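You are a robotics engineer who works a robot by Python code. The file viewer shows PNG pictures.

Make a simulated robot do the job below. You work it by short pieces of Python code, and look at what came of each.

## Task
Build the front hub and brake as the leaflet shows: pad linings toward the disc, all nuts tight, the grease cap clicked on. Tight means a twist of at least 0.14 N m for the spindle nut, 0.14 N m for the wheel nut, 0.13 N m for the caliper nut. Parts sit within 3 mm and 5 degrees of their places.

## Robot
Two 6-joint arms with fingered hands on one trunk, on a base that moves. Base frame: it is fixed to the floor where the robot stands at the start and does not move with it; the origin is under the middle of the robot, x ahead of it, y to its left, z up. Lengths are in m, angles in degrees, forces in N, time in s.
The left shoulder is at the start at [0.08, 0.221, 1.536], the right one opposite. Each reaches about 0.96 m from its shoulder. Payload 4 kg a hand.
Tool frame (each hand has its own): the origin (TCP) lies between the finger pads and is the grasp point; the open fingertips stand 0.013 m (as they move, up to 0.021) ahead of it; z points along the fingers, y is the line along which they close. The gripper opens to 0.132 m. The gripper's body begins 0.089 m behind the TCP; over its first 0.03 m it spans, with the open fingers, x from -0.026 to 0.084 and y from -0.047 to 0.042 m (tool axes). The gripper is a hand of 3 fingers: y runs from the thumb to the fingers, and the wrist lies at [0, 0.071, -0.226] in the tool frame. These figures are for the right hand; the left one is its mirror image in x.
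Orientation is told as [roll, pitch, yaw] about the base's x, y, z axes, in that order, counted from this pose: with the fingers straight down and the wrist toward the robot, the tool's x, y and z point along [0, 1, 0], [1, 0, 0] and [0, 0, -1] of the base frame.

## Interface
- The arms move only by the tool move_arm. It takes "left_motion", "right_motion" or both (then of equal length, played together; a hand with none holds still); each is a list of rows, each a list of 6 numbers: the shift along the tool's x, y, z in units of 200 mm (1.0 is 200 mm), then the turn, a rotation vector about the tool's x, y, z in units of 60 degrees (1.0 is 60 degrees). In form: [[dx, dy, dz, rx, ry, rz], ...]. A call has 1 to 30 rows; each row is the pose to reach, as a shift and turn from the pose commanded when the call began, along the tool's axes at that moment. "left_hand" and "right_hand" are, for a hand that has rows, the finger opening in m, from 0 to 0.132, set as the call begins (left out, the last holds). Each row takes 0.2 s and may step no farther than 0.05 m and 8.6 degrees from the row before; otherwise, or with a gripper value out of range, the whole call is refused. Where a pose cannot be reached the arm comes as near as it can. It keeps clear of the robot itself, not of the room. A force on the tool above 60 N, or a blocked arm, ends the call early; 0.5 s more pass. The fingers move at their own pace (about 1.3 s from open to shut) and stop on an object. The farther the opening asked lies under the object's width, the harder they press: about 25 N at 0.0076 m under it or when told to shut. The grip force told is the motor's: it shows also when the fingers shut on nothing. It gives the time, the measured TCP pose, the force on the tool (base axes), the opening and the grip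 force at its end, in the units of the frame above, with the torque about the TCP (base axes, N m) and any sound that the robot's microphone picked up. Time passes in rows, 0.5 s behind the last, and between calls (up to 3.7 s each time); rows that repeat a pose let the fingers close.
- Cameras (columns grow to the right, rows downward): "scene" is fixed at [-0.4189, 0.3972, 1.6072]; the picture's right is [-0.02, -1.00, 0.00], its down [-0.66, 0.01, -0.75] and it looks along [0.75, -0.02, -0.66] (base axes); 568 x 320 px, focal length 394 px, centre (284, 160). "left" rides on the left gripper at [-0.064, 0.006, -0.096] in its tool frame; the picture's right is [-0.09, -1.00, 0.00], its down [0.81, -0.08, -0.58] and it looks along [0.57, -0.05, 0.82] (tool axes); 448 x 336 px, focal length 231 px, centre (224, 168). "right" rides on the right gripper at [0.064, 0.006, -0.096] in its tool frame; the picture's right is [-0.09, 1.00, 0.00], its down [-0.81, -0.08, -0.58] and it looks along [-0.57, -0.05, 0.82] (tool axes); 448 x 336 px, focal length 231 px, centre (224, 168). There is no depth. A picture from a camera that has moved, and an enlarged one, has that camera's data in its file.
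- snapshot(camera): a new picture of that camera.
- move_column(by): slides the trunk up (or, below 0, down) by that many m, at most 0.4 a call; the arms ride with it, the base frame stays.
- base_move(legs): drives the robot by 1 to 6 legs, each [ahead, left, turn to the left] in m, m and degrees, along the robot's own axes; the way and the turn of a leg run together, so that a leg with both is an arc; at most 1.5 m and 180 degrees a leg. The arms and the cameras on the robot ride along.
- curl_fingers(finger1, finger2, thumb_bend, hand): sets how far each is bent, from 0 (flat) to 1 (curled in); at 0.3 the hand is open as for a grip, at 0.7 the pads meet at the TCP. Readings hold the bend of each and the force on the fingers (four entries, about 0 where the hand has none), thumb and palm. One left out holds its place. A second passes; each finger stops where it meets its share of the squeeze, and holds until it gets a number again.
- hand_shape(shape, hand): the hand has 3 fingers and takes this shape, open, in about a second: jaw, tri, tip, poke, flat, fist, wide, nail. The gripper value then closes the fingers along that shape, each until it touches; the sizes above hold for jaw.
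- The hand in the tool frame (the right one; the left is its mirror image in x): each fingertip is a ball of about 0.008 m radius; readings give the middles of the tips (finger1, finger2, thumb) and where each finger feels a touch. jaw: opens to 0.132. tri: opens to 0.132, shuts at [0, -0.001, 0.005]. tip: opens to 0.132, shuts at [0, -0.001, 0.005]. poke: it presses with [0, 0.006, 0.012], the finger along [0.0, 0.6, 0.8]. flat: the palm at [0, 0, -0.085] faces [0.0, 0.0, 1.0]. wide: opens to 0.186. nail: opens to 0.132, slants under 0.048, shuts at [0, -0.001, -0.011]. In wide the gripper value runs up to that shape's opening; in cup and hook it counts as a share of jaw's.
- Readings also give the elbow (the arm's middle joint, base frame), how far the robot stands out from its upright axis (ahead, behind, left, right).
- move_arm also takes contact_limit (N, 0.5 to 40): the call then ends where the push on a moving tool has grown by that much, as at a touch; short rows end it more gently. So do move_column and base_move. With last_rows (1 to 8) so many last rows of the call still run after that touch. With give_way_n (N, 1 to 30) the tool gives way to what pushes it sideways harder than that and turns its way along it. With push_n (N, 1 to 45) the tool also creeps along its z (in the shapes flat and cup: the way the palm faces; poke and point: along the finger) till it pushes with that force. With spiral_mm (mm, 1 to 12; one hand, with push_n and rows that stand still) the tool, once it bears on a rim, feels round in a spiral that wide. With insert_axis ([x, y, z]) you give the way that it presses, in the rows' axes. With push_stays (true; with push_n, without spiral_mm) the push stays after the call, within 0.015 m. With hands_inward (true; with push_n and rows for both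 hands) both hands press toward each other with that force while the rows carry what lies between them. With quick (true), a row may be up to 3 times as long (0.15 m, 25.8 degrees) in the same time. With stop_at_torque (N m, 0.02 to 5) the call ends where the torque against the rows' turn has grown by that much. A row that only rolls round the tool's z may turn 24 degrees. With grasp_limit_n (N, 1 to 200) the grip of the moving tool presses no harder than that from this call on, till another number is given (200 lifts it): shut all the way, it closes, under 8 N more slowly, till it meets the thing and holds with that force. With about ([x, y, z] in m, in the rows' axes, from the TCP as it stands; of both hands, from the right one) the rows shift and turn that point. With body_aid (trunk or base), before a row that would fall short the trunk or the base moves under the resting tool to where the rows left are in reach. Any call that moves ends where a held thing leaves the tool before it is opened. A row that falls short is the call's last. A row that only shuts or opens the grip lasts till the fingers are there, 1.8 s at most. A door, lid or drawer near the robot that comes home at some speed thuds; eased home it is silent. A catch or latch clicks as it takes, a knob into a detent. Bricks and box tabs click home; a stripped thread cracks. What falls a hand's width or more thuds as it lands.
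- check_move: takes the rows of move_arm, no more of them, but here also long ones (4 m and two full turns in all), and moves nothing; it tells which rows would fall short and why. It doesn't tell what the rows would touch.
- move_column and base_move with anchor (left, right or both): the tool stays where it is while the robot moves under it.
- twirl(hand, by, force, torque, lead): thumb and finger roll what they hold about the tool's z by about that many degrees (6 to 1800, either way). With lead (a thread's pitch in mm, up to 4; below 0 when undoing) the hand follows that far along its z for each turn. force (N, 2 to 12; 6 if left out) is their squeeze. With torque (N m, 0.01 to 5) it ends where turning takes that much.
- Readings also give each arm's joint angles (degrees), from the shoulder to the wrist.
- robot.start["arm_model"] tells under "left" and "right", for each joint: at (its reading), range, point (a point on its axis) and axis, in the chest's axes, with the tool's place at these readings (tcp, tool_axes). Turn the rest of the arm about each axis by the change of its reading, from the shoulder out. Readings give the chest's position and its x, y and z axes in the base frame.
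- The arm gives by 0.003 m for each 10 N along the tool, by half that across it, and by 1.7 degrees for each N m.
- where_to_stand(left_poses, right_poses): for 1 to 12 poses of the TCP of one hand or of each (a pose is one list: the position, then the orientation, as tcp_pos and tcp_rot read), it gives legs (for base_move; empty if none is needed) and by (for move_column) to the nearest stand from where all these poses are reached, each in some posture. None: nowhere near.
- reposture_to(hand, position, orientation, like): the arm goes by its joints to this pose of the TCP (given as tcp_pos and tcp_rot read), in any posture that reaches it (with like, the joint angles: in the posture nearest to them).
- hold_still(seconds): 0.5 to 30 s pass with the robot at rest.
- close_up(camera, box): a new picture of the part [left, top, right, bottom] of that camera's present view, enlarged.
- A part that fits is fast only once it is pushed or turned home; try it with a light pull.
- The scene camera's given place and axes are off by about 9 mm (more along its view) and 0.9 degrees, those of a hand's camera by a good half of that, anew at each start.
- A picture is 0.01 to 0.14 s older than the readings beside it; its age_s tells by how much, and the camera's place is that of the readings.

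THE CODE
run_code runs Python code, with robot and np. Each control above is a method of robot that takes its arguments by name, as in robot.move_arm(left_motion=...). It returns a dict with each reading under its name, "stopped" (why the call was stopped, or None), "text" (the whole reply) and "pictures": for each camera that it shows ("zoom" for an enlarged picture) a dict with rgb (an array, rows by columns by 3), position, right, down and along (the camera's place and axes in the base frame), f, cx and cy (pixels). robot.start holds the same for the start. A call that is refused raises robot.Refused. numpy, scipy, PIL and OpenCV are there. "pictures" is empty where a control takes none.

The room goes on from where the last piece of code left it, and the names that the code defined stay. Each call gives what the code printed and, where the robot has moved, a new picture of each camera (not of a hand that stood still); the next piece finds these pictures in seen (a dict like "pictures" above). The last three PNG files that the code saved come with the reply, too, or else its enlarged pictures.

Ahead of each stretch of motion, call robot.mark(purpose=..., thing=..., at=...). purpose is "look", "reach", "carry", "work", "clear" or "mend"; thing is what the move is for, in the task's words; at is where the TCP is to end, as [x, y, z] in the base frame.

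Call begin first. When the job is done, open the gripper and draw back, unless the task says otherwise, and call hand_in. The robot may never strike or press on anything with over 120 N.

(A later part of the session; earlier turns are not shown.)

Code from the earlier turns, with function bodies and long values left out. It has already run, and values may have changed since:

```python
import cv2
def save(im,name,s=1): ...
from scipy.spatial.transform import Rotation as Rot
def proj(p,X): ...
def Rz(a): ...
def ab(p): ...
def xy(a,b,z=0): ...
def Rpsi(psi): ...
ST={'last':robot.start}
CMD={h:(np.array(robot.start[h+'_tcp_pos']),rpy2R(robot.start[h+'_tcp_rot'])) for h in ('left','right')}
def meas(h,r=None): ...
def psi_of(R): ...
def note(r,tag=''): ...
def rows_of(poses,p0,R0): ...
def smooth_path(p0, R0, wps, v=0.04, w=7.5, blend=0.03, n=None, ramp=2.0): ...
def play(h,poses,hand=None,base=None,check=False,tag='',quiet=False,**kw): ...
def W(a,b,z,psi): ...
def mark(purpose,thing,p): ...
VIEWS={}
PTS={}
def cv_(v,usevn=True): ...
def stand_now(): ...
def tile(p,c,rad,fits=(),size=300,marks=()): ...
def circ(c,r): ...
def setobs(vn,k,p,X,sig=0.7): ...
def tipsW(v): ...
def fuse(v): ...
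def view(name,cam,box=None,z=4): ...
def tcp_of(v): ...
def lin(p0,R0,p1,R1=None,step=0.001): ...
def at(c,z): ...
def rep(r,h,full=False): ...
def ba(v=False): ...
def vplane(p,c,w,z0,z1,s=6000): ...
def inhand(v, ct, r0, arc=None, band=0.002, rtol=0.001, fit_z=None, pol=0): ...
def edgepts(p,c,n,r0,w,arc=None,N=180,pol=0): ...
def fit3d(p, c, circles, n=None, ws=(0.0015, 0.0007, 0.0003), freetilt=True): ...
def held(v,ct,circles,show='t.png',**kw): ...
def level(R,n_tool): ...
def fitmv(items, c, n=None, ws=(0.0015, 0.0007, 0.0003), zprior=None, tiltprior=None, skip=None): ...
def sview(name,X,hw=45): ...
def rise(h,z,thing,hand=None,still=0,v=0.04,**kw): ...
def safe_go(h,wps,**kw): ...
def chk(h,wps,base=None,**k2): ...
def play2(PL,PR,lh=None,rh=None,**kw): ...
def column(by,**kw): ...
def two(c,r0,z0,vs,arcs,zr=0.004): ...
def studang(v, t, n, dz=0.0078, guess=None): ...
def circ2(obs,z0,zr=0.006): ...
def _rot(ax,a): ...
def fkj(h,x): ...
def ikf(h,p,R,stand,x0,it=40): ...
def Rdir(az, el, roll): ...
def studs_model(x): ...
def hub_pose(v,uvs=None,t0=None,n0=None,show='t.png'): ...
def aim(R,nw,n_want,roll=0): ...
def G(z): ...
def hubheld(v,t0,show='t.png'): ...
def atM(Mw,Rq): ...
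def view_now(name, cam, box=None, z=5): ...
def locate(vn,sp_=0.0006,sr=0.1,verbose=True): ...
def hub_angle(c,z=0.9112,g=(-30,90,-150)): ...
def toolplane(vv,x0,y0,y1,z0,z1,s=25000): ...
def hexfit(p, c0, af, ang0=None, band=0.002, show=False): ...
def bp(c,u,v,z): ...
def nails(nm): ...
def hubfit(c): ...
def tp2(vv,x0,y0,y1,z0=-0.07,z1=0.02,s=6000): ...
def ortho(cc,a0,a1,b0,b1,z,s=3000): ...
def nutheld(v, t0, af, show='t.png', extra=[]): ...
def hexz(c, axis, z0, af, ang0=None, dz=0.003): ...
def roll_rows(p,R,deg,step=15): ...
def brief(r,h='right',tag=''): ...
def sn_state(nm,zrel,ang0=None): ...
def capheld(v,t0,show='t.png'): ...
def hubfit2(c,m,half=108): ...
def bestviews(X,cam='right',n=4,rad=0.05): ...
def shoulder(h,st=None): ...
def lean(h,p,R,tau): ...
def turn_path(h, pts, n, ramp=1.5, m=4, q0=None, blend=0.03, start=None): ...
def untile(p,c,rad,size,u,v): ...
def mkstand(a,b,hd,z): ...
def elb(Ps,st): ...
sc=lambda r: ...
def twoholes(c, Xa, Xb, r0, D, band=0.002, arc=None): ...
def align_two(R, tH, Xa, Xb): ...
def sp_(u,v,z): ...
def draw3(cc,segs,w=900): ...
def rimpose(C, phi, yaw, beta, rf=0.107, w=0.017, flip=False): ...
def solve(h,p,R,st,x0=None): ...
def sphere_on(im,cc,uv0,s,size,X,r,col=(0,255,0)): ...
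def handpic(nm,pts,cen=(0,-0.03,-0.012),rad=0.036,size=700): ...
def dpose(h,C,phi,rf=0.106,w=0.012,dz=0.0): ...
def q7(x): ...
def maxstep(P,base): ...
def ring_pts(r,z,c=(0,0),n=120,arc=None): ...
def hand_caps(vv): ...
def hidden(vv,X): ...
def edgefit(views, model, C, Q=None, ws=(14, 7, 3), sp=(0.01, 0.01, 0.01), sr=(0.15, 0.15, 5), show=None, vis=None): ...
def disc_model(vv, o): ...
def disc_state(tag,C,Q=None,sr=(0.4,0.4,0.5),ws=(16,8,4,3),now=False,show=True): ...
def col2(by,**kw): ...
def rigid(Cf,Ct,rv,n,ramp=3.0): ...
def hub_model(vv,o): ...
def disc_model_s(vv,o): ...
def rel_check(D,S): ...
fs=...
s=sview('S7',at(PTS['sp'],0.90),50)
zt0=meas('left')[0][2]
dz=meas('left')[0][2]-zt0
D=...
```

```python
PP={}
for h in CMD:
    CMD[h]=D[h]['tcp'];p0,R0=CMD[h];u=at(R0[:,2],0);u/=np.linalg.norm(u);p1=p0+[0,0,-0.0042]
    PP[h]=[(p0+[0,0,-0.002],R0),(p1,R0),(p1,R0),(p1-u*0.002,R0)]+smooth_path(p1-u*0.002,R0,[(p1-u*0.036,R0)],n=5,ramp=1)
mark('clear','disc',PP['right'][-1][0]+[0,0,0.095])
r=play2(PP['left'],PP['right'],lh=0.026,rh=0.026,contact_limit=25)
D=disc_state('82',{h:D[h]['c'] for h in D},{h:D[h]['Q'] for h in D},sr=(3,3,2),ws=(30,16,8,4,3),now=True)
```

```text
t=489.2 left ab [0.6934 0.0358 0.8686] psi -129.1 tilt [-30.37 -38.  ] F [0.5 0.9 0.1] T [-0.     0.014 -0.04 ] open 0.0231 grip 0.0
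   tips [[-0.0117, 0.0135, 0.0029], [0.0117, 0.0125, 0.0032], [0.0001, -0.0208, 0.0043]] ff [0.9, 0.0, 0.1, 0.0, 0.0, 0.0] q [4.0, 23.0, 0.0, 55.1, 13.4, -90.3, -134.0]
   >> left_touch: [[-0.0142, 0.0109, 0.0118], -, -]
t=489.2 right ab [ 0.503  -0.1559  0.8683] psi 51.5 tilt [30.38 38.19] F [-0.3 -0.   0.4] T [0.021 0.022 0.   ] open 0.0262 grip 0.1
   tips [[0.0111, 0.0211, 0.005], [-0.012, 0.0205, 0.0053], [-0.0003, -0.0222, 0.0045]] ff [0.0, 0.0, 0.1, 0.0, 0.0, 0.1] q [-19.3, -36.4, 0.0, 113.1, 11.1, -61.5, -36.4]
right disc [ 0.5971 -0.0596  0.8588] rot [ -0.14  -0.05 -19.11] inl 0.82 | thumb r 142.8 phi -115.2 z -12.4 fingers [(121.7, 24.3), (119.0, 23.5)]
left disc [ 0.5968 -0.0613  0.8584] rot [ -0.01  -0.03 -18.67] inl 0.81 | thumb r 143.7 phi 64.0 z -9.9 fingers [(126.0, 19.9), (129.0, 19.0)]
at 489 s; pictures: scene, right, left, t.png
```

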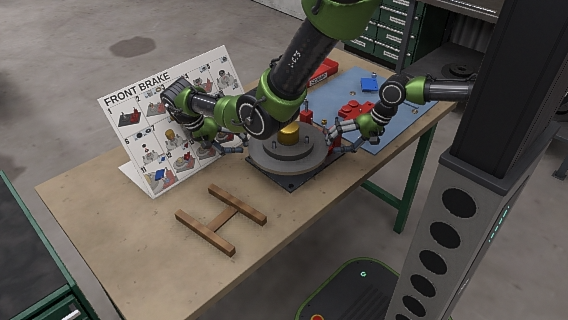

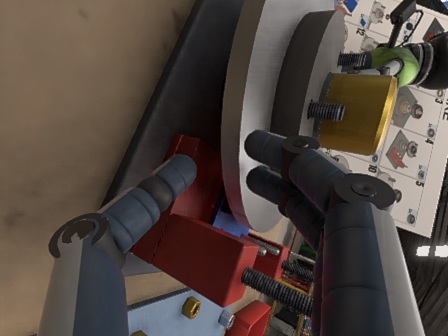

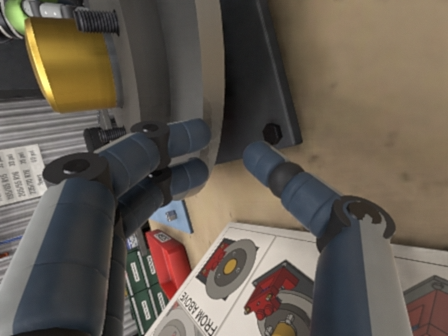

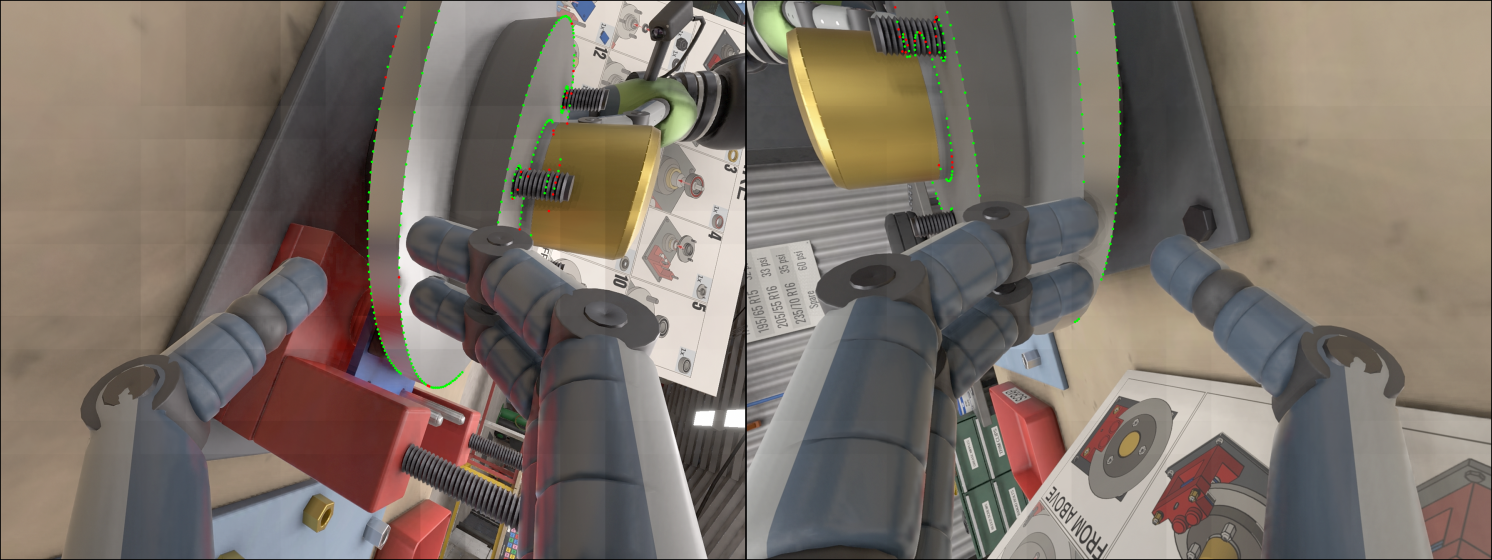

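```python
r=col2(0.095)
st=stand_now();print(st)
ANG=dict(A=89.2,B=-30.8,C=-150.8);STUD={k:at(PTS['sp'],0.9112)+xy(0.0005,0)+0.056*xy(np.cos(np.radians(a)),np.sin(np.radians(a))) for k,a in ANG.items()}
for k in 'ABC':
    for base in (ANG[k]+90,ANG[k]+270):
        out=[]
        for d in (-36,-15,0,15,36):
            for z in (0.894,0.918):
                o=solve('right',at(STUD[k],z),Rpsi(base+d),st);out.append(round(o[1]))
        print(k,round(base%360),out)
for k in ('wn1','wn2','wn3'):
    print(k,[(ps,round(solve('right',at(PTS[k],0.808),Rpsi(ps),st)[1])) for ps in range(40,170,20)])
hb=hexfit(cv_(VIEWS['R64']),PTS['wn2'],0.0183);print('wn2',ab(hb['c']),hb['ang'],hb['af'],hb['score'])
h3=hexfit(cv_(VIEWS['R57']),PTS['wn3'],0.0183);print('wn3',ab(h3['c']),h3['ang'],h3['af'],h3['score'])
```

```text
t=490.9 left ab [0.6926 0.0357 0.9627] psi -129.1 tilt [-30.37 -38.  ] F [-0.5 -0.5 -0.1] T [0.014 0.    0.01 ] open 0.0266 grip 0.0
   tips [[-0.0123, 0.0205, 0.0054], [0.0128, 0.021, 0.0052], [-0.0004, -0.0225, 0.0041]] ff [0.1, 0.0, 0.0, 0.1, 0.0, 0.0] q [4.0, 23.0, 0.0, 54.9, 13.4, -90.2, -134.1]
t=490.9 right ab [ 0.5034 -0.1552  0.9635] psi 51.4 tilt [30.37 38.2 ] F [-0.4 -0.6 -0.5] T [-0.021 -0.022 -0.02 ] open 0.0262 grip 0.0
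   tips [[0.0111, 0.0211, 0.005], [-0.012, 0.0205, 0.0053], [-0.0003, -0.0222, 0.0045]] ff [0.0, 0.1, 0.0, 0.1, 0.0, 0.0] q [-19.1, -36.4, 0.0, 113.1, 11.1, -61.5, -36.6]
[0.2138, 0.0683, 1.5819] [-0.837, 0.003]
(np.float64(0.2093018313799143), np.float64(0.06403309490786632), np.float64(43.48862073926786), np.float64(1.5819))
A 179 [33, 30, 46, 43, 55, 52, 40, 38, 8, 7]
A 359 [24, 20, 15, 11, 10, 5, 7, 2, 5, -1]
B 59 [2, -3, 3, -3, 4, -1, 8, 3, 15, 11]
B 239 [8, 7, 13, 12, 36, 33, 54, 51, 44, 40]
C 299 [55, 51, 41, 38, 31, 28, 22, 19, 11, 8]
C 119 [2, -2, 10, 7, 18, 14, 26, 23, 40, 37]
wn1 [(40, -999), (60, -999), (80, -999), (100, -999), (120, 20), (140, 34), (160, 40)]
wn2 [(40, 12), (60, 17), (80, 25), (100, 35), (120, 46), (140, 43), (160, 41)]
wn3 [(40, -999), (60, -999), (80, -999), (100, -999), (120, -999), (140, -999), (160, -999)]
wn2 [ 0.4942 -0.2929  0.8246] 14.742406314862366 0.01827939287185214 2.3352530002593994
wn3 [ 0.7095 -0.6571  0.8241] 41.92683292615097 0.01800277324589683 2.0069665908813477
at 491 s; pictures: scene, right, left
```

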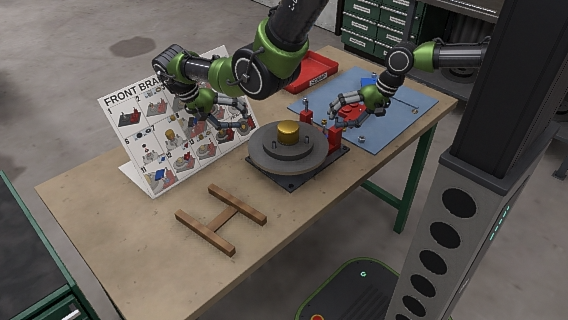

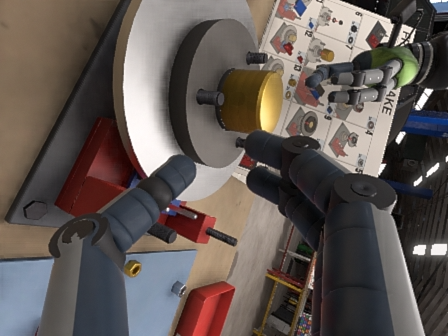

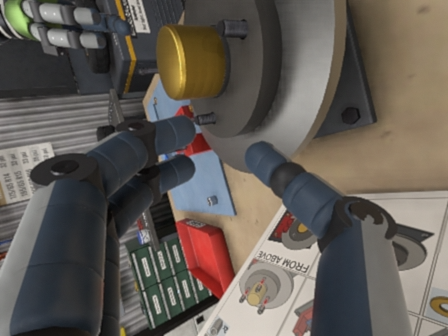

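```python
for h in CMD: CMD[h]=meas(h)
WN2=hb['c'];tgt=(at(WN2,0.866),Rpsi(134.7))
pR=[(xy(0.493,-0.23,0.96),Rot.from_matrix([CMD['right'][1],Rpsi(134.7)]).mean(weights=[0.5,0.5]).as_matrix()),(at(WN2,0.915),Rot.from_matrix([CMD['right'][1],Rpsi(134.7)]).mean(weights=[0.1,0.9]).as_matrix()),tgt]
PR=smooth_path(*CMD['right'],pR,v=0.025,w=7,blend=0.02,ramp=2)
pl,Rl=CMD['left'];sh=shoulder('left');Q=Rz(40)
PL=smooth_path(pl,Rl,[(sh+Rz(20)@(pl-sh)+[0,0,0.035],Rz(20)@Rl),(sh+Q@(pl-sh)+[0,0,0.05],Q@Rl)],n=len(PR),ramp=3)
print(len(PR),maxstep(PR,CMD['right']),maxstep(PL,CMD['left']),[ab(p).round(3) for p,R in PL[::4]],ab(PL[-1][0]))
t_=robot.check_move(left_motion=rows_of(PL,*CMD['left']),right_motion=rows_of(PR,*CMD['right']))['text'];print(t_[:200]);assert 'every row' in t_
mark('reach','wheel nut',at(WN2,0.809))
r=play2(PL,PR)
r=note(robot.hand_shape(shape='nail',hand='right'));brief(r)
v=view('R83','right');c=cv_(v);p,R=tcp_of(v)
hb=hexfit(c,WN2,0.0183,14.7,band=0.003);print(ab(hb['c']),hb['ang'],hb['af'],hb['score'],ab(p))
save(tile(c,hb['c'],0.03,[],600,hb['V']),'t.png')
```

```text
18 [0.0203 6.6173] [0.02   2.6965] [array([0.693, 0.039, 0.963]), array([0.695, 0.104, 0.979]), array([0.695, 0.182, 0.996]), array([0.673, 0.258, 1.006]), array([0.652, 0.321, 1.012])] [0.6514 0.3241 1.0127]
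every row is in reach
left fingertips at the last pose, as now bent (base frame): [[0.253, 0.664, 1.029], [0.27, 0.681, 1.029], [0.245, 0.69, 0.993]]
right fingertips at the last pose, as now bent (ba
t=495.8 left ab [0.6535 0.3235 1.0134] psi -89.4 tilt [  1.11 -48.53] F [-0.6 -0.2 -0.8] T [ 0.    -0.014  0.01 ] open 0.0266 grip 0.1
   tips [[-0.0123, 0.0205, 0.0054], [0.0128, 0.021, 0.0052], [-0.0004, -0.0225, 0.0041]] ff [0.0, 0.0, 0.0, 0.0, 0.0, 0.1] q [44.0, 21.1, 0.0, 66.5, 13.4, -99.5, -132.1]
t=495.8 right ab [ 0.4935 -0.2913  0.8658] psi 134.5 tilt [ 0.14 -0.14] F [ 0.  -0.8  0.4] T [ 0.022 -0.021 -0.01 ] open 0.0262 grip 0.0
   tips [[0.0111, 0.0211, 0.005], [-0.012, 0.0205, 0.0053], [-0.0003, -0.0222, 0.0045]] ff [0.1, 0.0, 0.0, 0.0, 0.0, 0.1] q [-25.6, -26.8, 0.0, 99.5, -42.3, -64.7, -92.9]
 t=496.7 [ 0.4935 -0.2913  0.8658] psi 134 F [-0.3 -0.5  0.3] Tz 0.02 open 0.1309 grip 0.1 [0.1, 0.0, 0.0]  []
[ 0.4929 -0.2919  0.8246] 15.145273953844974 0.018450387813480358 2.100520133972168 [ 0.4937 -0.2917  0.8659]
at 497 s; pictures: scene, right, left, t.png
```

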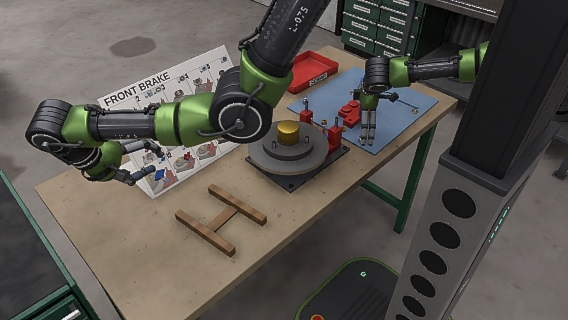

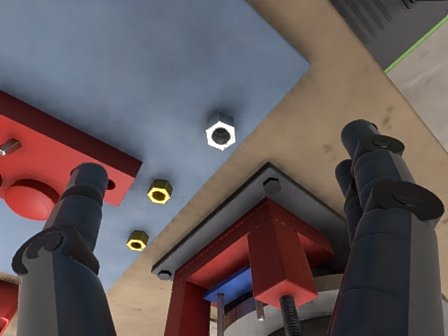

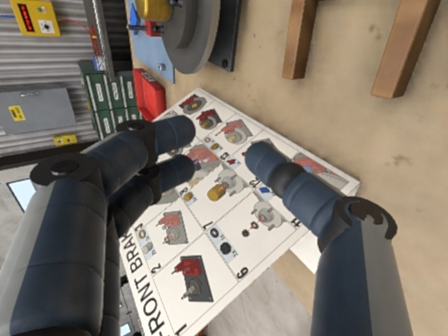

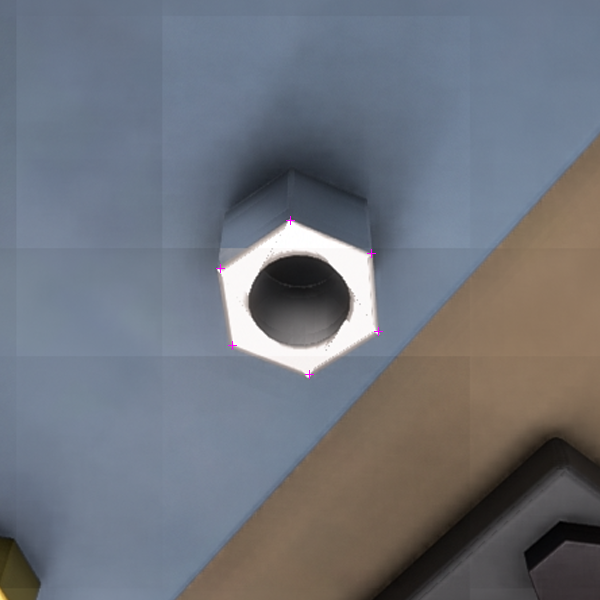

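```python
def pick_nut(v,hb,af,zg,opening,force=8,yoff=0.0015,psi=None):
    CMD['right']=tcp_of(v);p0,R0=CMD['right'];ps=psi_of(R0);ps=ps+((hb['ang']-ps+30)%60-30) if psi is None else psi;Rg=Rpsi(ps)
    pg=at(hb['c']-Rg[:,1]*yoff,zg)
    r=play('right',smooth_path(p0,R0,[(at(pg,zg+0.022),Rg),(pg,Rg)],v=0.014,blend=0.008,ramp=1.5),hand=opening,quiet=True);brief(r)
    r=play('right',[(pg,Rg)]*3,hand=0.0,grasp_limit_n=force)
    v=view('Rx','right',[150,120,290,230],6);p,R=tcp_of(v)
    h_=nutheld(v,R.T@(hb['c']-p),af);return v,h_,R.T@(h_['c']-p)
v,h_,tN=pick_nut(v,hb,0.0183,0.8085,0.030)
```

```text
t=498.6 [ 0.4928 -0.2954  0.8091] psi 135 F [ 0.4 -1.1 -0.4] Tz 0.00 open 0.0334 grip 3.2 [0.0, 0.1, 0.0]  []
t=500.2 right ab [ 0.493  -0.2954  0.809 ] psi 135.4 tilt [-0.14 -0.14] F [ 0.4  0.7 -0.1] T [0.014 0.    0.02 ] open 0.0116 grip 5.8
   tips [[0.0121, 0.0144, -0.0105], [-0.0123, 0.016, -0.0109], [0.0001, -0.0142, -0.0121]] ff [2.4, 3.7, 0.0, 0.0, 4.9, 0.0] q [-24.9, -22.8, 0.0, 86.4, -45.8, -57.2, -87.0]
   >> right_touch: [[0.0053, 0.0089, -0.0085], [-0.0063, 0.0122, -0.0082], [-0.0002, -0.0066, -0.0123]]
nut in tool [ -0.38   3.28 -15.34] by width [  0.53   3.34 -16.37] ang rel 0.2 af 18.53 score 1.83
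at 500 s; pictures: scene, right, t.png
```

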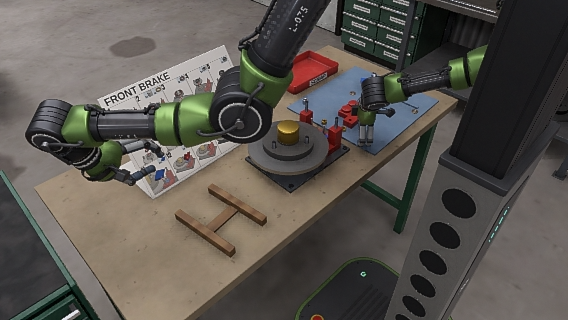

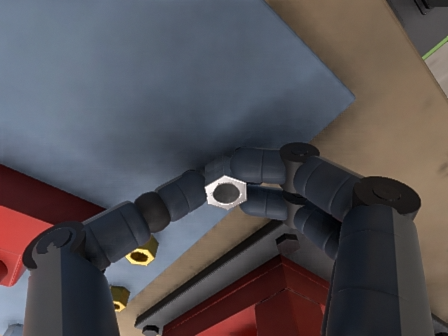

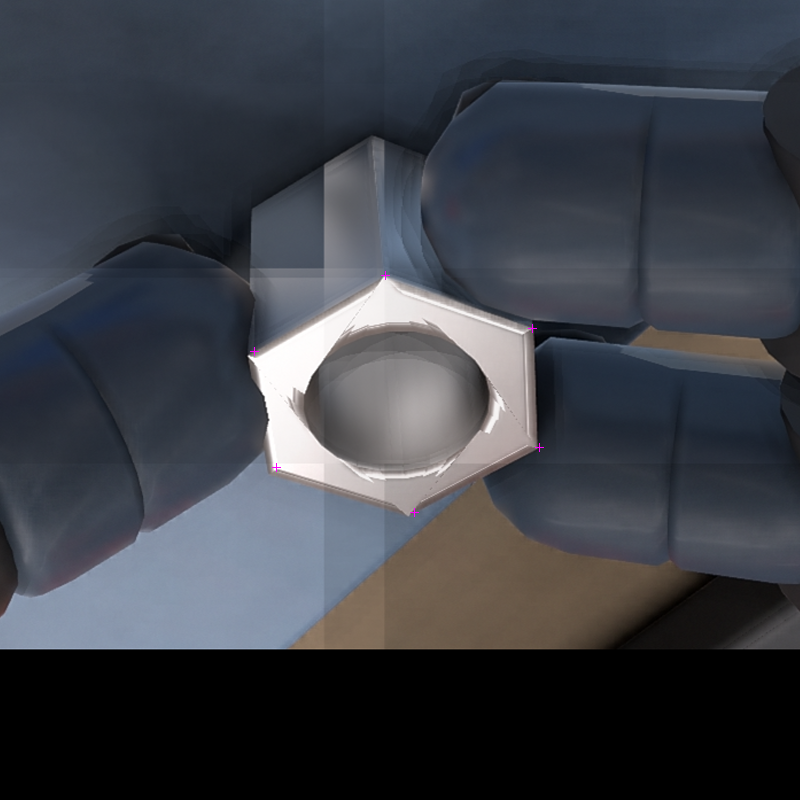

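```python
CMD['right']=tcp_of(v);p0,R0=CMD['right'];tN=np.array([0.0,0.0033,-0.0157])
Rp=Rpsi(148);ph=at(STUD['C']-Rp@tN,0.921)
mark('carry','wheel nut',at(ph,0.902))
wps=[(at(p0,0.90),R0),W(0.497,-0.24,0.952,139),W(0.525,-0.13,0.952,146),(at(ph,0.945),Rp),(ph,Rp)]
r=safe_go('right',wps,v=0.03,blend=0.015,ramp=2)
v=view('R84','right');c=cv_(v);p,R=tcp_of(v)
h_=nutheld(v,tN,0.0183,show=None)
def disc_model_top(vv,o):
    d=ab(o);m=np.degrees(np.arctan2(d[1],d[0]))
    parts=[ring_pts(0.1199,0.0123,n=200),ring_pts(0.0759,0.0325,n=200)]
    return np.vstack([a for a,b in parts]),np.vstack([b for a,b in parts])
QD=Rz(-18.9);CD=at(PTS['sp'],0.8586)+xy(0.0005,0)
f=edgefit([v],disc_model_top,CD,QD,ws=(20,10,5,3),sr=(0.2,0.2,0.1));print(f['x'].round(2),f['sd'].round(2),f['inl'])
save(f['ims'][0],'r.png')
save(tile(c,at(STUD['C'],0.915),0.025,[circ(STUD['C']+f['c']-CD,0.005),circ(at(STUD['C'],0.891)+f['c']-CD,0.0068)],800,h_['V']),'t.png')
```

```text
t=503.6 right ab [ 0.5502 -0.0879  0.9202] psi 147.9 tilt [ 0.22 -0.02] F [-0.4 -0.4 -0.4] T [-0.014 -0.015  0.   ] open 0.0117 grip 5.8
   tips [[0.0121, 0.0144, -0.0105], [-0.0123, 0.0151, -0.0098], [0.0001, -0.0142, -0.0121]] ff [3.2, 4.3, 0.1, 0.0, 4.9, 0.1] q [-52.3, -5.7, 0.0, 92.2, -40.4, -83.5, -91.8]
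   >> right_touch: [[0.0064, 0.0093, -0.0071], [-0.0079, 0.0108, -0.0084], [0.0002, -0.0068, -0.0117]]
nut in tool [ -0.36   3.05 -15.7 ] by width [  0.26   3.1  -16.4 ] ang rel 1.5 af 18.46 score 2.28
[ 0.03 -0.17  0.4   0.06 -0.07  0.  ] [0.07 0.06 0.1  0.07 0.08 0.1 ] 0.9768518518518519
at 504 s; pictures: scene, right, r.png, t.png
```

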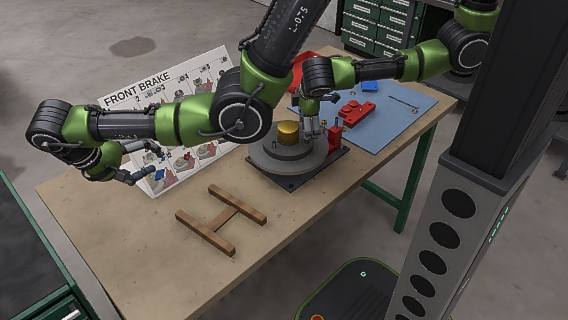

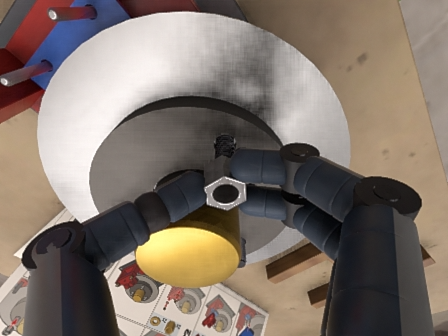

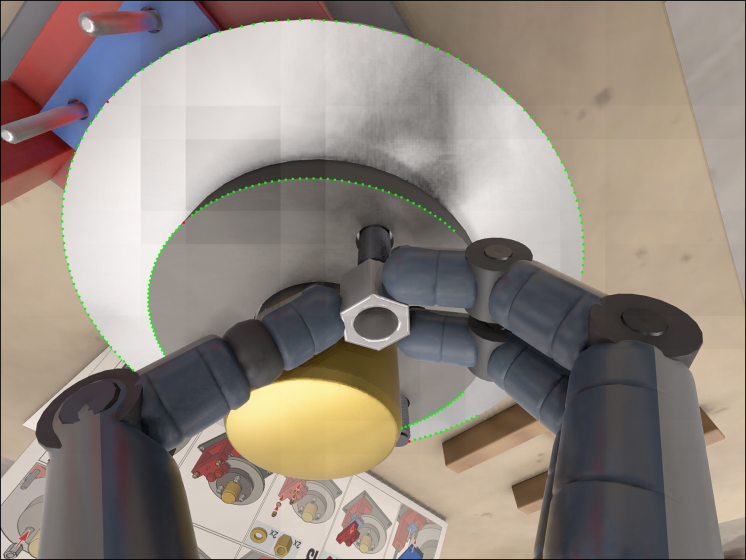

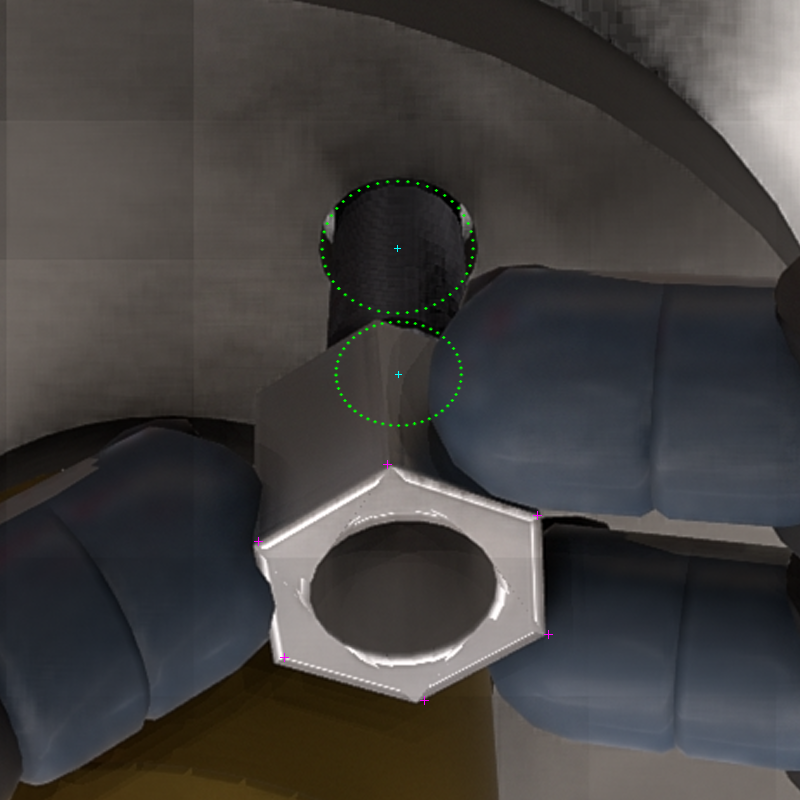

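```python
def nut_model(af,ht,rh):
    def model(vv,o):
        # about the middle of the nut's lower face; a flat's normal along +a
        Rr=af/2/np.cos(np.pi/6);V=[xy(Rr*np.cos(np.radians(30+60*k)),Rr*np.sin(np.radians(30+60*k))) for k in range(7)];P=[];T=[];up=np.array([0,0,ht])
        vis=[((V[k]+V[k+1])/2)@(o-(V[k]+V[k+1])/2)/np.linalg.norm(o)/(af/2)>0.12 for k in range(6)]
        for k in range(6):
            d=V[k+1]-V[k]
            for f in np.linspace(0.15,0.85,9):
                P.append(V[k]+d*f+up);T.append(d/np.linalg.norm(d))
                if vis[k]: P.append(V[k]+d*f);T.append(d/np.linalg.norm(d))
            if vis[k] or vis[k-1]:
                for f in np.linspace(0.1,0.9,12): P.append(V[k]+up*f);T.append([0,0,1.])
        return np.array(P),np.array(T)
    return model
def nutpose(vv,top,ang,af,ht,sr=(2,2,4),sp=(0.002,0.002,0.001),ws=(8,4,3),Q0=None):
    Q=Rz(ang) if Q0 is None else Q0;v2=dict(vv);v2['tips']=vv['tips']
    f=edgefit([vv],nut_model(af,ht,0.006),top-Q@np.array([0,0,ht]),Q,ws=ws,sp=sp,sr=sr)
    f['tilt']=np.degrees(ab(f['Q'][:,2])[:2]);return f
def hidden(vv,X,shrink=0.0015):
    if vv['cam']=='scene': return np.zeros(len(X),bool)
    p,R=tcp_of(vv);o=np.array(cv_(vv)['position']);D=X-o;L=np.linalg.norm(D,axis=1);D=D/L[:,None];m=np.zeros(len(X),bool)
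    for a,b,r in hand_caps(vv):
        for f in np.linspace(0,1,8):
            s=p+R@(a+(b-a)*f)-o;al=D@s;m|=(np.linalg.norm(s-D*al[:,None],axis=1)<r-shrink)&(al<L+0.002)
    return m
def hand_caps(vv):
    tp=np.array(vv['tips']);out=[];nail=tp[0][2]<-0.003
    for k in (0,1):
        t=tp[k]
        a,b=(np.array([t[0],t[1]*0.85+0.0245,-0.019]),np.array([t[0],t[1]*0.6+0.044,-0.050])) if nail else (np.array([t[0],t[1]*0.72+0.021,-0.012]),np.array([t[0],t[1]*0.55+0.036,-0.043]))
        out+=[(t,a,0.010),(a,b,0.0125),(b,np.array([t[0],0.03,-0.095]),0.0125)]
    t=tp[2];b=np.array([0,t[1]*0.65-0.046,-0.054]) if nail else np.array([0,t[1]*0.65-0.034,-0.043]);out+=[(t,b,0.0105),(b,np.array([0,-0.03,-0.095]),0.014)]
    return out
def nutshow(vv,f,af,ht,extra=(),name='t.png',rad=0.022):
    c=cv_(vv);P,T=nut_model(af,ht,0)(vv,f['Q'].T@(np.array(c['position'])-f['c']));X=f['c']+P@f['Q'].T;C=f['c']+[0,0,ht*0.3]
    im=tile(c,C,rad,list(extra),700);im=(np.clip(im/255.,0,1)**0.75*255).astype(np.uint8);uv=proj(c,C);s=700/(2*rad*c['f']/np.linalg.norm(C-c['position'])*1.25)
    for q in (proj(c,X)-uv)*s+350: cv2.circle(im,tuple((q*16).astype(int)),20,(255,0,255),-1,cv2.LINE_AA,4)
    save(im,name)
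g=nutpose(v,h_['c'],h_['ang'],0.0183,0.0172);SC=STUD['C']+f['c']-CD
print(g['x'].round(2),g['sd'].round(2),g['inl'],g['n'],'tilt',g['tilt'].round(1),'bottom-stud',(ab(g['c']-SC)*1000).round(1),'in tool',(R.T@(g['c']-p)*1000).round(1))
nutshow(v,g,0.0183,0.0172)
```

```text
[ 0.12 -1.01  0.85 -1.88 -1.64 -0.85] [0.43 0.55 0.6  0.9  1.07 1.09] 0.5238095238095238 84 tilt [-1.6  1.9] bottom-stud [ 0.3 -0.   8.1] in tool [0.5 2.5 0.7]
at 504 s; pictures: t.png
```

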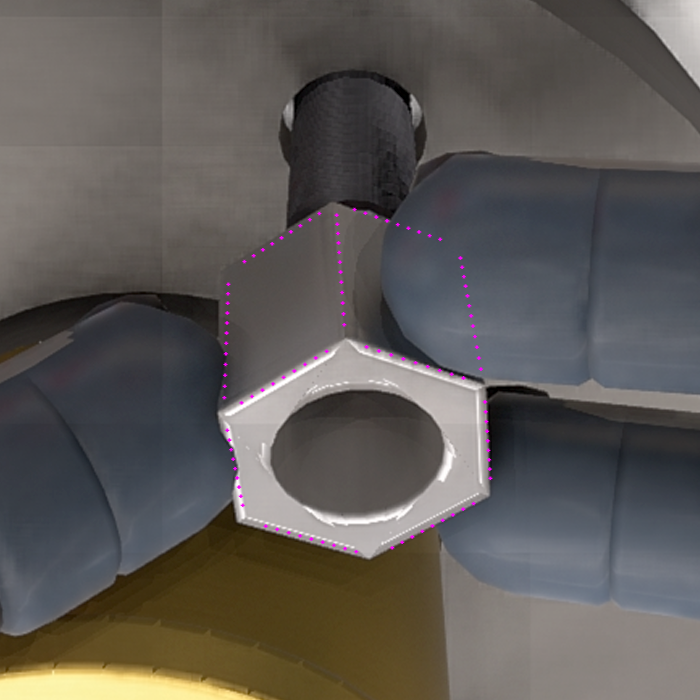

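```python
CMD['right']=tcp_of(v);p0,R0=CMD['right'];tB=R.T@(g['c']-p)
nt=R.T@g['Q'][:,2];nt=nt*0.7+np.array([0,0,-0.3]);nt/=np.linalg.norm(nt);R1=level(R0,nt)
p1=SC+[0,0,0.0015]-R1@tB
r=play('right',smooth_path(p0,R0,[(p1,R1)],n=3,ramp=1)+lin(p1,R1,p1+[0,0,-0.021],step=0.0012),contact_limit=2.0)
v=view_now('R85','right');c=cv_(v);p,R=tcp_of(v)
f=edgefit([v],disc_model_top,CD,QD,ws=(20,10,5,3),sr=(0.2,0.2,0.1));SC=STUD['C']+f['c']-CD
h_=nutheld(v,tN,0.0183,show=None);print('top-stud',(ab(h_['c']-SC)*1000).round(1))
save(tile(c,at(SC,0.908),0.025,[circ(SC,0.005),circ(at(SC,SC[2]-0.0202),0.0068)],800,h_['V']),'t.png')
```

```text
t=505.5 right ab [ 0.5506 -0.0877  0.9131] psi 148.0 tilt [-1.2  1.1] F [-1.8 -1.   1. ] T [ 0.006  0.036 -0.01 ] open 0.0116 grip 6.0
   tips [[0.0118, 0.0128, -0.0113], [-0.0123, 0.0151, -0.0098], [0.0001, -0.0142, -0.0121]] ff [4.4, 4.4, 0.0, 0.0, 5.1, 0.1] q [-51.2, -5.6, 0.0, 91.2, -38.5, -82.0, -92.2]
   >> right_touch: [[0.0066, 0.0095, -0.0063], [-0.0069, 0.0114, -0.0096], [-0.0001, -0.0067, -0.0115]]
   >> stopped in row 7 (right hand): the force on the tool changed by as much as was asked; the commanded pose now lies on the row's line, as far along as the tool got
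nut in tool [ -0.25   3.09 -15.7 ] by width [ -0.02   3.11 -15.97] ang rel -0.4 af 18.36 score 2.25
top-stud [-0.1  1.2 17.5]
at 505 s; pictures: scene, right, t.png
```

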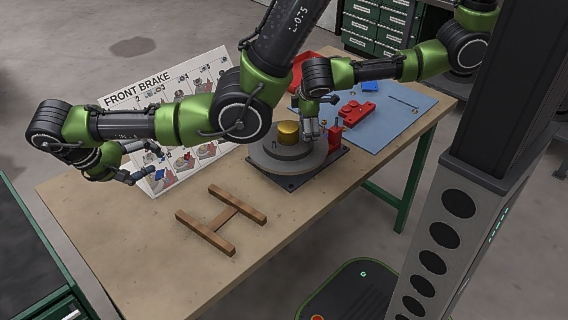

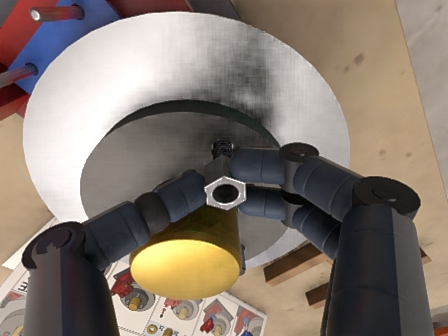

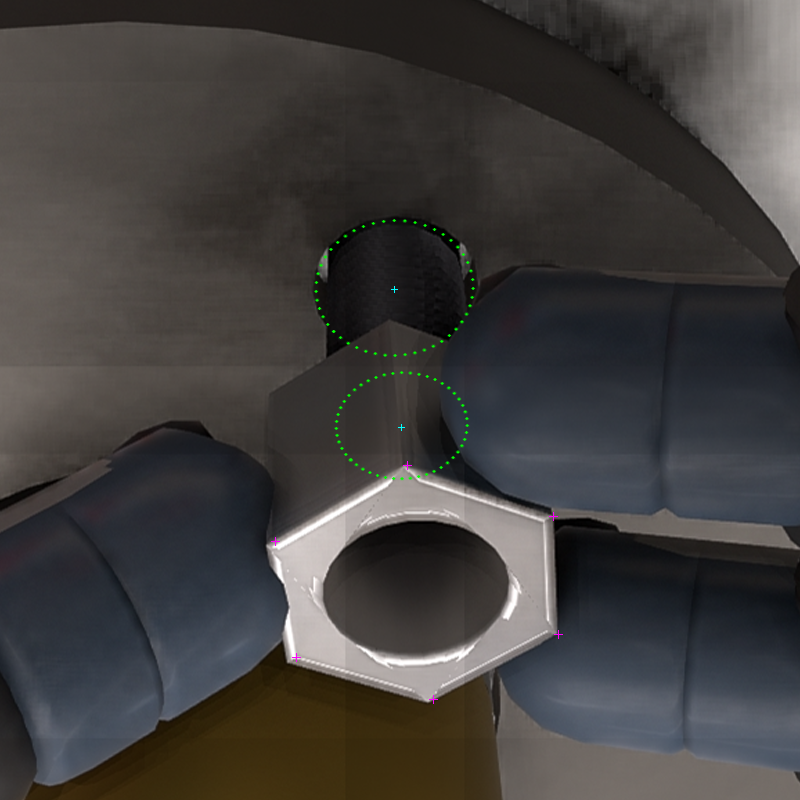

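```python
p0,R0=CMD['right'];p1=p0+xy(-0.0004,-0.001,0)
r=play('right',[(p1,R0)]+lin(p1,R0,p1+[0,0,-0.019],step=0.0012),contact_limit=2.5)
def wn_state(k,nm='Rx',ztop=None):
    v=view_now(nm,'right');c=cv_(v);p,R=tcp_of(v)
    f=edgefit([v],disc_model_top,CD,QD,ws=(20,10,5,3),sr=(0.2,0.2,0.1));SC=STUD[k]+f['c']-CD
    return v,c,p,R,SC
v,c,p,R,SC=wn_state('C','R86')
h_=nutheld(v,tN,0.0183,show=None);print('top-stud',(ab(h_['c']-SC)*1000).round(1))
save(tile(c,at(SC,0.905),0.025,[circ(SC,0.005),circ(at(SC,SC[2]-0.0202),0.0068)],800,h_['V']),'t.png')
```

```text
t=508.9 right ab [ 0.5486 -0.089   0.8991] psi 148.0 tilt [-1.2  1.1] F [-0.  -1.3  0.4] T [-0.     0.014  0.01 ] open 0.0114 grip 6.1
   tips [[0.0118, 0.0128, -0.0113], [-0.0123, 0.0146, -0.0117], [0.0001, -0.0142, -0.0121]] ff [5.0, 5.1, 0.1, 0.0, 5.5, 0.0] q [-51.2, -5.3, 0.0, 88.8, -38.7, -80.3, -90.8]
   >> right_touch: [[0.0075, 0.0095, -0.006], [-0.0069, 0.0111, -0.0068], [0.0002, -0.0074, -0.0128]]
   >> stopped in row 15 (right hand): the force on the tool changed by as much as was asked; the commanded pose now lies on the row's line, as far along as the tool got
nut in tool [ -0.05   2.55 -15.72] by width [  1.16   2.66 -17.09] ang rel -0.2 af 18.61 score 2.09
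top-stud [-0.3 -0.2  4.3]
at 509 s; pictures: scene, right, t.png
```

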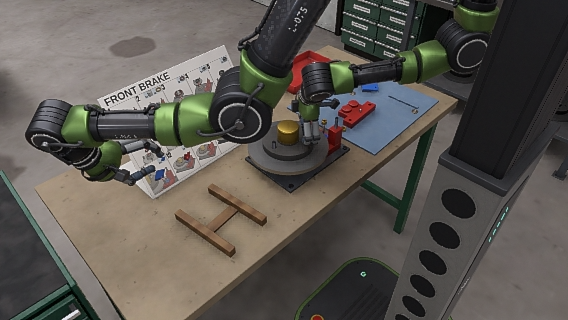

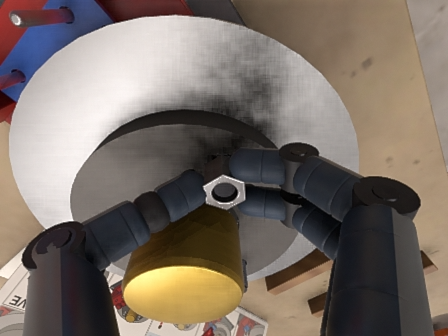

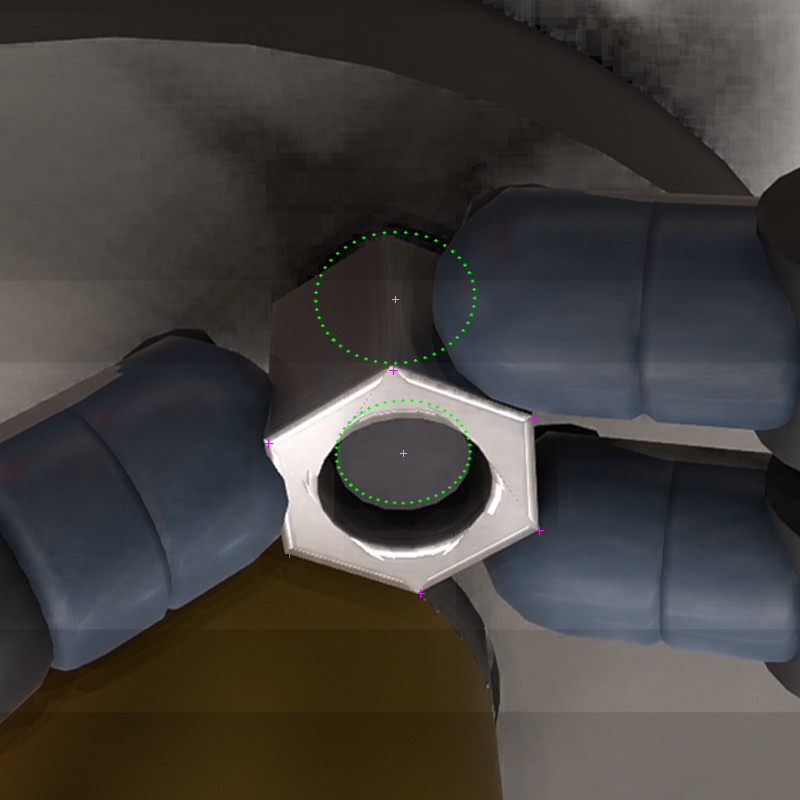

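```python
CMD['right']=tcp_of(v);p0,R0=CMD['right'];AX=at(SC,0)
def about(axis,yoff,z,psi,xoff=0.0): R=Rpsi(psi);return (at(axis-R@np.array([xoff,yoff,0]),z),R)
mark('work','wheel nut',at(SC,0.8935))
P=[about(SC,0.0026,p0[2]-0.0002*k,ps) for k,ps in enumerate(np.linspace(148,108,7)[1:],1)]
print(robot.check_move(right_motion=rows_of(P,p0,R0))['text'][:120])
r=play('right',P,stop_at_torque=0.1)
def wn_top(k,guess,ang0=None,af=0.0184):
    v,c,p,R,SC=wn_state(k);z,ang,af_,e,h_=hexz(c,SC,SC[2]+guess,af,ang0,dz=0.002)
    print('  nut top-stud top %.2f ang %.1f af %.1f lateral %.2f score %.2f'%((z-SC[2])*1000,ang,af_*1000,e*1000,h_['score']),'axis in tool',(R.T@(at(SC,z)-p)*1000).round(1))
    save(tile(c,at(SC,0.907),0.025,[circ(SC,0.005),circ(at(SC,SC[2]-0.0202),0.0068)],700,h_['V']),'t.png');return z-SC[2],ang,v,SC
zt,ang,v,SC=wn_top('C',0.004)
```

```text
every row is in reach
right fingertips at the last pose, as now bent (base frame): [[0.443, 0.308, 0.91], [0.453, 0.33, 
t=510.6 right ab [ 0.5482 -0.089   0.8992] psi 108.2 tilt [0.19 0.38] F [-4.3  1.1  0.2] T [0.056 0.016 0.05 ] open 0.0117 grip 8.0
   tips [[0.0118, 0.0128, -0.0113], [-0.0123, 0.0146, -0.0117], [0.0001, -0.0142, -0.0121]] ff [8.9, 6.3, 0.0, 0.1, 6.1, 0.0] q [-50.4, 1.6, 0.0, 81.0, -33.9, -103.5, -59.5]
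   >> right_touch: [[0.0069, 0.0078, -0.005], [-0.0076, 0.011, -0.0046], [-0.0001, -0.0068, -0.0123]]
  nut top-stud top 3.38 ang 49.7 af 19.1 lateral 0.05 score 2.10 axis in tool [ -0.5   2.3 -15.2]
at 511 s; pictures: scene, right, t.png
```

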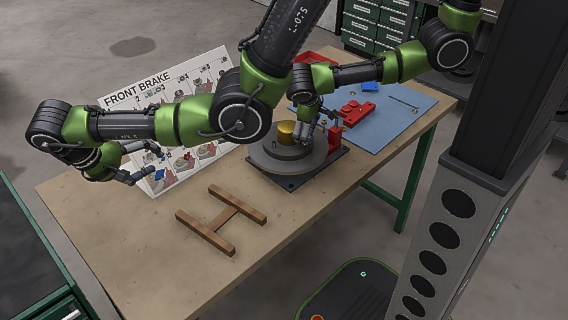

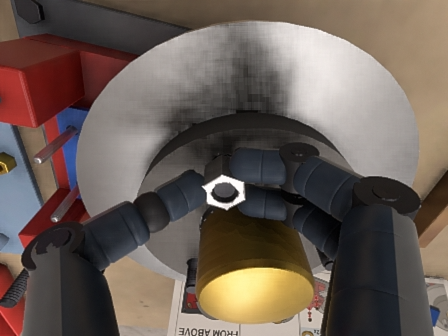

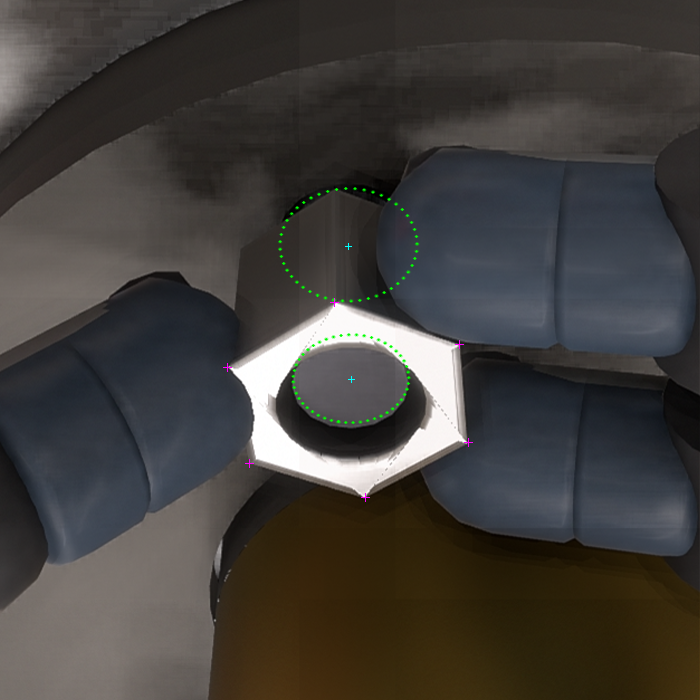

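```python
import inspect
from PIL import Image
r=robot.snapshot(camera='right');Image.fromarray(r['pictures']['right']['rgb']).resize((896,672),Image.LANCZOS).save('r.png')
r2=robot.close_up(camera='scene',box=[240,100,400,220]);Image.fromarray(r2['pictures']['zoom']['rgb']).save('s.png')
print(ST['last']['text'])
print(ab(CMD['right'][0]),psi_of(CMD['right'][1]))
print({k:ab(v) for k,v in STUD.items()})
```

```text
time: 510.6
left_tcp_pos: [0.2509, 0.6845, 1.0134]
left_tcp_rot: [0.7, -58.0, -46.0]
left_force: [0.4, -0.5, 0.1]
left_ft_torque: [-0.01, -0.03, -0.01]
left_opening: 0.0266
left_grip_force: 0.0
left_shape: jaw
left_bend: [0.62, 0.62, 0.62]
left_finger forces: [0.0, 0.0, 0.1, 0.0, 0.1, 0.1]
left_fingertips: [[-0.0123, 0.0205, 0.0054], [0.0128, 0.021, 0.0052], [-0.0004, -0.0225, 0.0041]]
left_joint angles: [44.0, 21.0, 0.0, 66.8, 13.4, -99.5, -132.1]
left_elbow: [0.1273, 0.4506, 1.2452]
right_tcp_pos: [0.4589, 0.3128, 0.8992]
right_tcp_rot: [-0.3, -0.3, 151.7]
right_force: [-3.9, -2.2, 0.2]
right_ft_torque: [0.03, 0.05, 0.05]
right_opening: 0.0117
right_grip_force: 8.0
right_shape: nail
right_bend: [0.72, 0.71, 0.54]
right_finger forces: [8.9, 6.3, 0.0, 0.1, 6.1, 0.0]
right_fingertips: [[0.0118, 0.0128, -0.0113], [-0.0123, 0.0146, -0.0117], [0.0001, -0.0142, -0.0121]]
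right_touch: [[0.0069, 0.0078, -0.005], [-0.0076, 0.011, -0.0046], [-0.0001, -0.0068, -0.0123]]
right_joint angles: [-50.4, 1.6, 0.0, 81.0, -33.9, -103.5, -59.5]
right_elbow: [0.4188, 0.0093, 1.207]
right joints allow a turn about the tool's z of: [30.0, -100.0]
trunk travel left (down, up): [-0.834, 0.006]
robot x, y, heading: [0.2124, 0.0668, 43.4]
stands out: [0.504, 0.29, 0.641, 0.319]
chest position: [0.214, 0.0682, 1.5815]
chest axes: [[0.7255, 0.6883, -0.0011], [-0.6883, 0.7255, -0.0016], [-0.0003, 0.002, 1.0]]
[ 0.5477 -0.0892  0.8986] 108.0
{'A': array([ 0.5973, -0.0038,  0.9112]), 'B': array([ 0.6446, -0.0884,  0.9112]), 'C': array([ 0.5476, -0.0871,  0.9112])}
at 511 s; pictures: r.png, s.png
```

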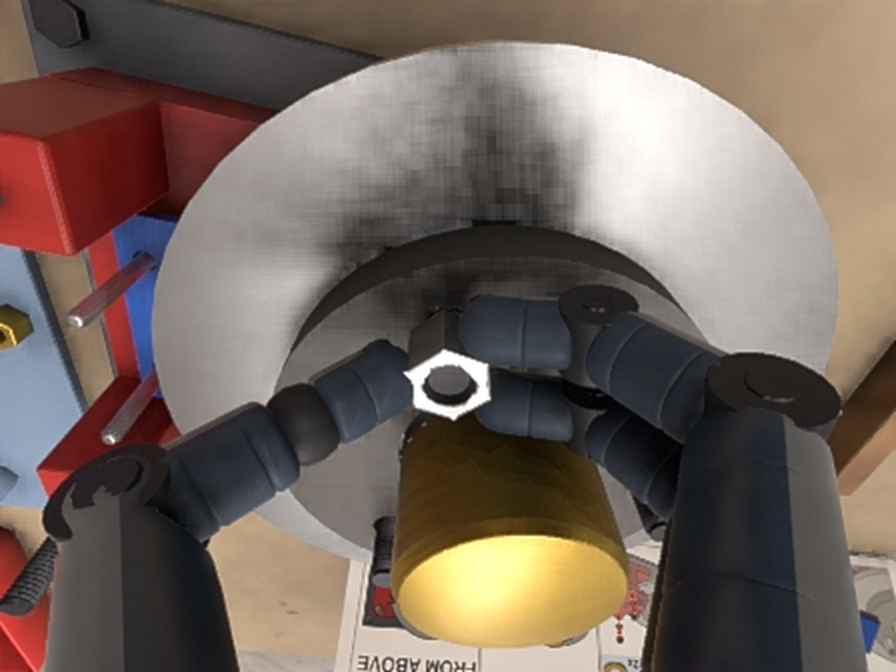

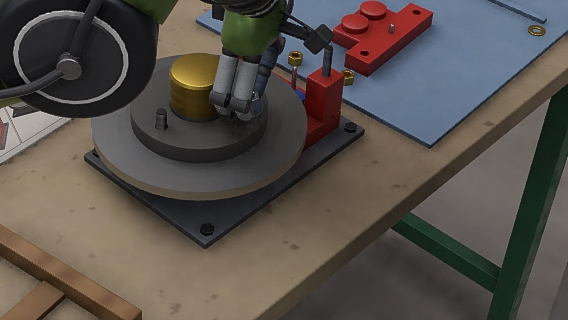

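```python
def roll_about(axis,yoff,z,ps0,ps1,pre=0,step=18,post=0,hand=None,**kw):
    # rows for the point on the nut's axis: first a small shift onto the axis, then a pure roll
    p0,R0=CMD['right'];off=np.array([0,yoff,0.]);q0=p0+R0@off;q1=at(axis,z);R1=Rpsi(ps0)
    n=int(np.ceil(abs(ps1-ps0)/step-1e-6))
    P=[(q1,R1)]*pre+[(q1,Rpsi(ps0+(ps1-ps0)*k/n)) for k in range(1,n+1)];P+=[P[-1]]*post
    a=dict(right_motion=rows_of(P,q0,R0),about=[0,float(yoff),0])
    if hand is not None: a['right_hand']=float(hand)
    r=robot.move_arm(**a,**kw);note(r)
    CMD['right']=meas('right',r) if r['stopped'] else (q1-P[-1][1]@off,P[-1][1])
    return r
def strokes(N,n,lim=0.11,opening=0.024,pitch=0.00175):
    for i in range(n):
        ps=psi_of(CMD['right'][1]);ps=N['lo']+((ps-N['lo']+180)%360-180)
        r=roll_about(N['axis'],N['yoff'],N['z'],ps,N['hi'],pre=1,hand=opening)
        if r['stopped']: brief(r);return r
        r=roll_about(N['axis'],N['yoff'],N['z'],N['hi'],N['lo'],pre=1,hand=0.0,grasp_limit_n=8,stop_at_torque=lim)
        N['turned']+=N['hi']-N['lo'];brief(r,tag=str(N['turned']))
        F=np.array(r['right_force'],float);F[2]=0;N['axis']=N['axis']+np.clip(F*0.00007,-0.0004,0.0004)
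        N['z']=max(N['z']-pitch*(N['hi']-N['lo'])/360,N['zmin'])
        if r['stopped']: return r
    return r
NC=dict(axis=STUD['C']+xy(-0.0005,0.0001),yoff=0.0023,z=0.8984,zmin=0.8938,lo=106,hi=154,turned=40)
mark('work','first wheel nut: screw it down',about(NC['axis'],0.0023,0.894,106)[0])
r=strokes(NC,4)
print(ab(NC['axis']))
d,ang,v,SC=wn_top('C',0.0025)
```

```text
88 t=515.6 [ 0.5486 -0.0893  0.8981] psi 106 F [-2.5  1.9 -0.8] Tz 0.01 open 0.0121 grip 8.0 [6.2, 5.3, 4.7]  []
136 t=519.8 [ 0.5482 -0.09    0.8978] psi 106 F [-0.4  1.2  0.6] Tz 0.02 open 0.0135 grip 8.4 [4.3, 4.2, 6.4]  []
184 t=523.7 [ 0.5481 -0.0899  0.8977] psi 106 F [-2.7  1.8  0.5] Tz 0.04 open 0.0117 grip 8.2 [3.6, 5.9, 5.5]  []
232 t=527.9 [ 0.5466 -0.0897  0.8979] psi 106 F [ 0.3  0.3 -1.3] Tz 0.00 open 0.0111 grip 7.6 [5.8, 5.5, 7.1]  []
[ 0.5468 -0.0866  0.9112]
  nut top-stud top 1.93 ang 46.5 af 18.7 lateral 0.02 score 1.98 axis in tool [ -0.8   2.5 -15.2]
at 528 s; pictures: scene, t.png
```

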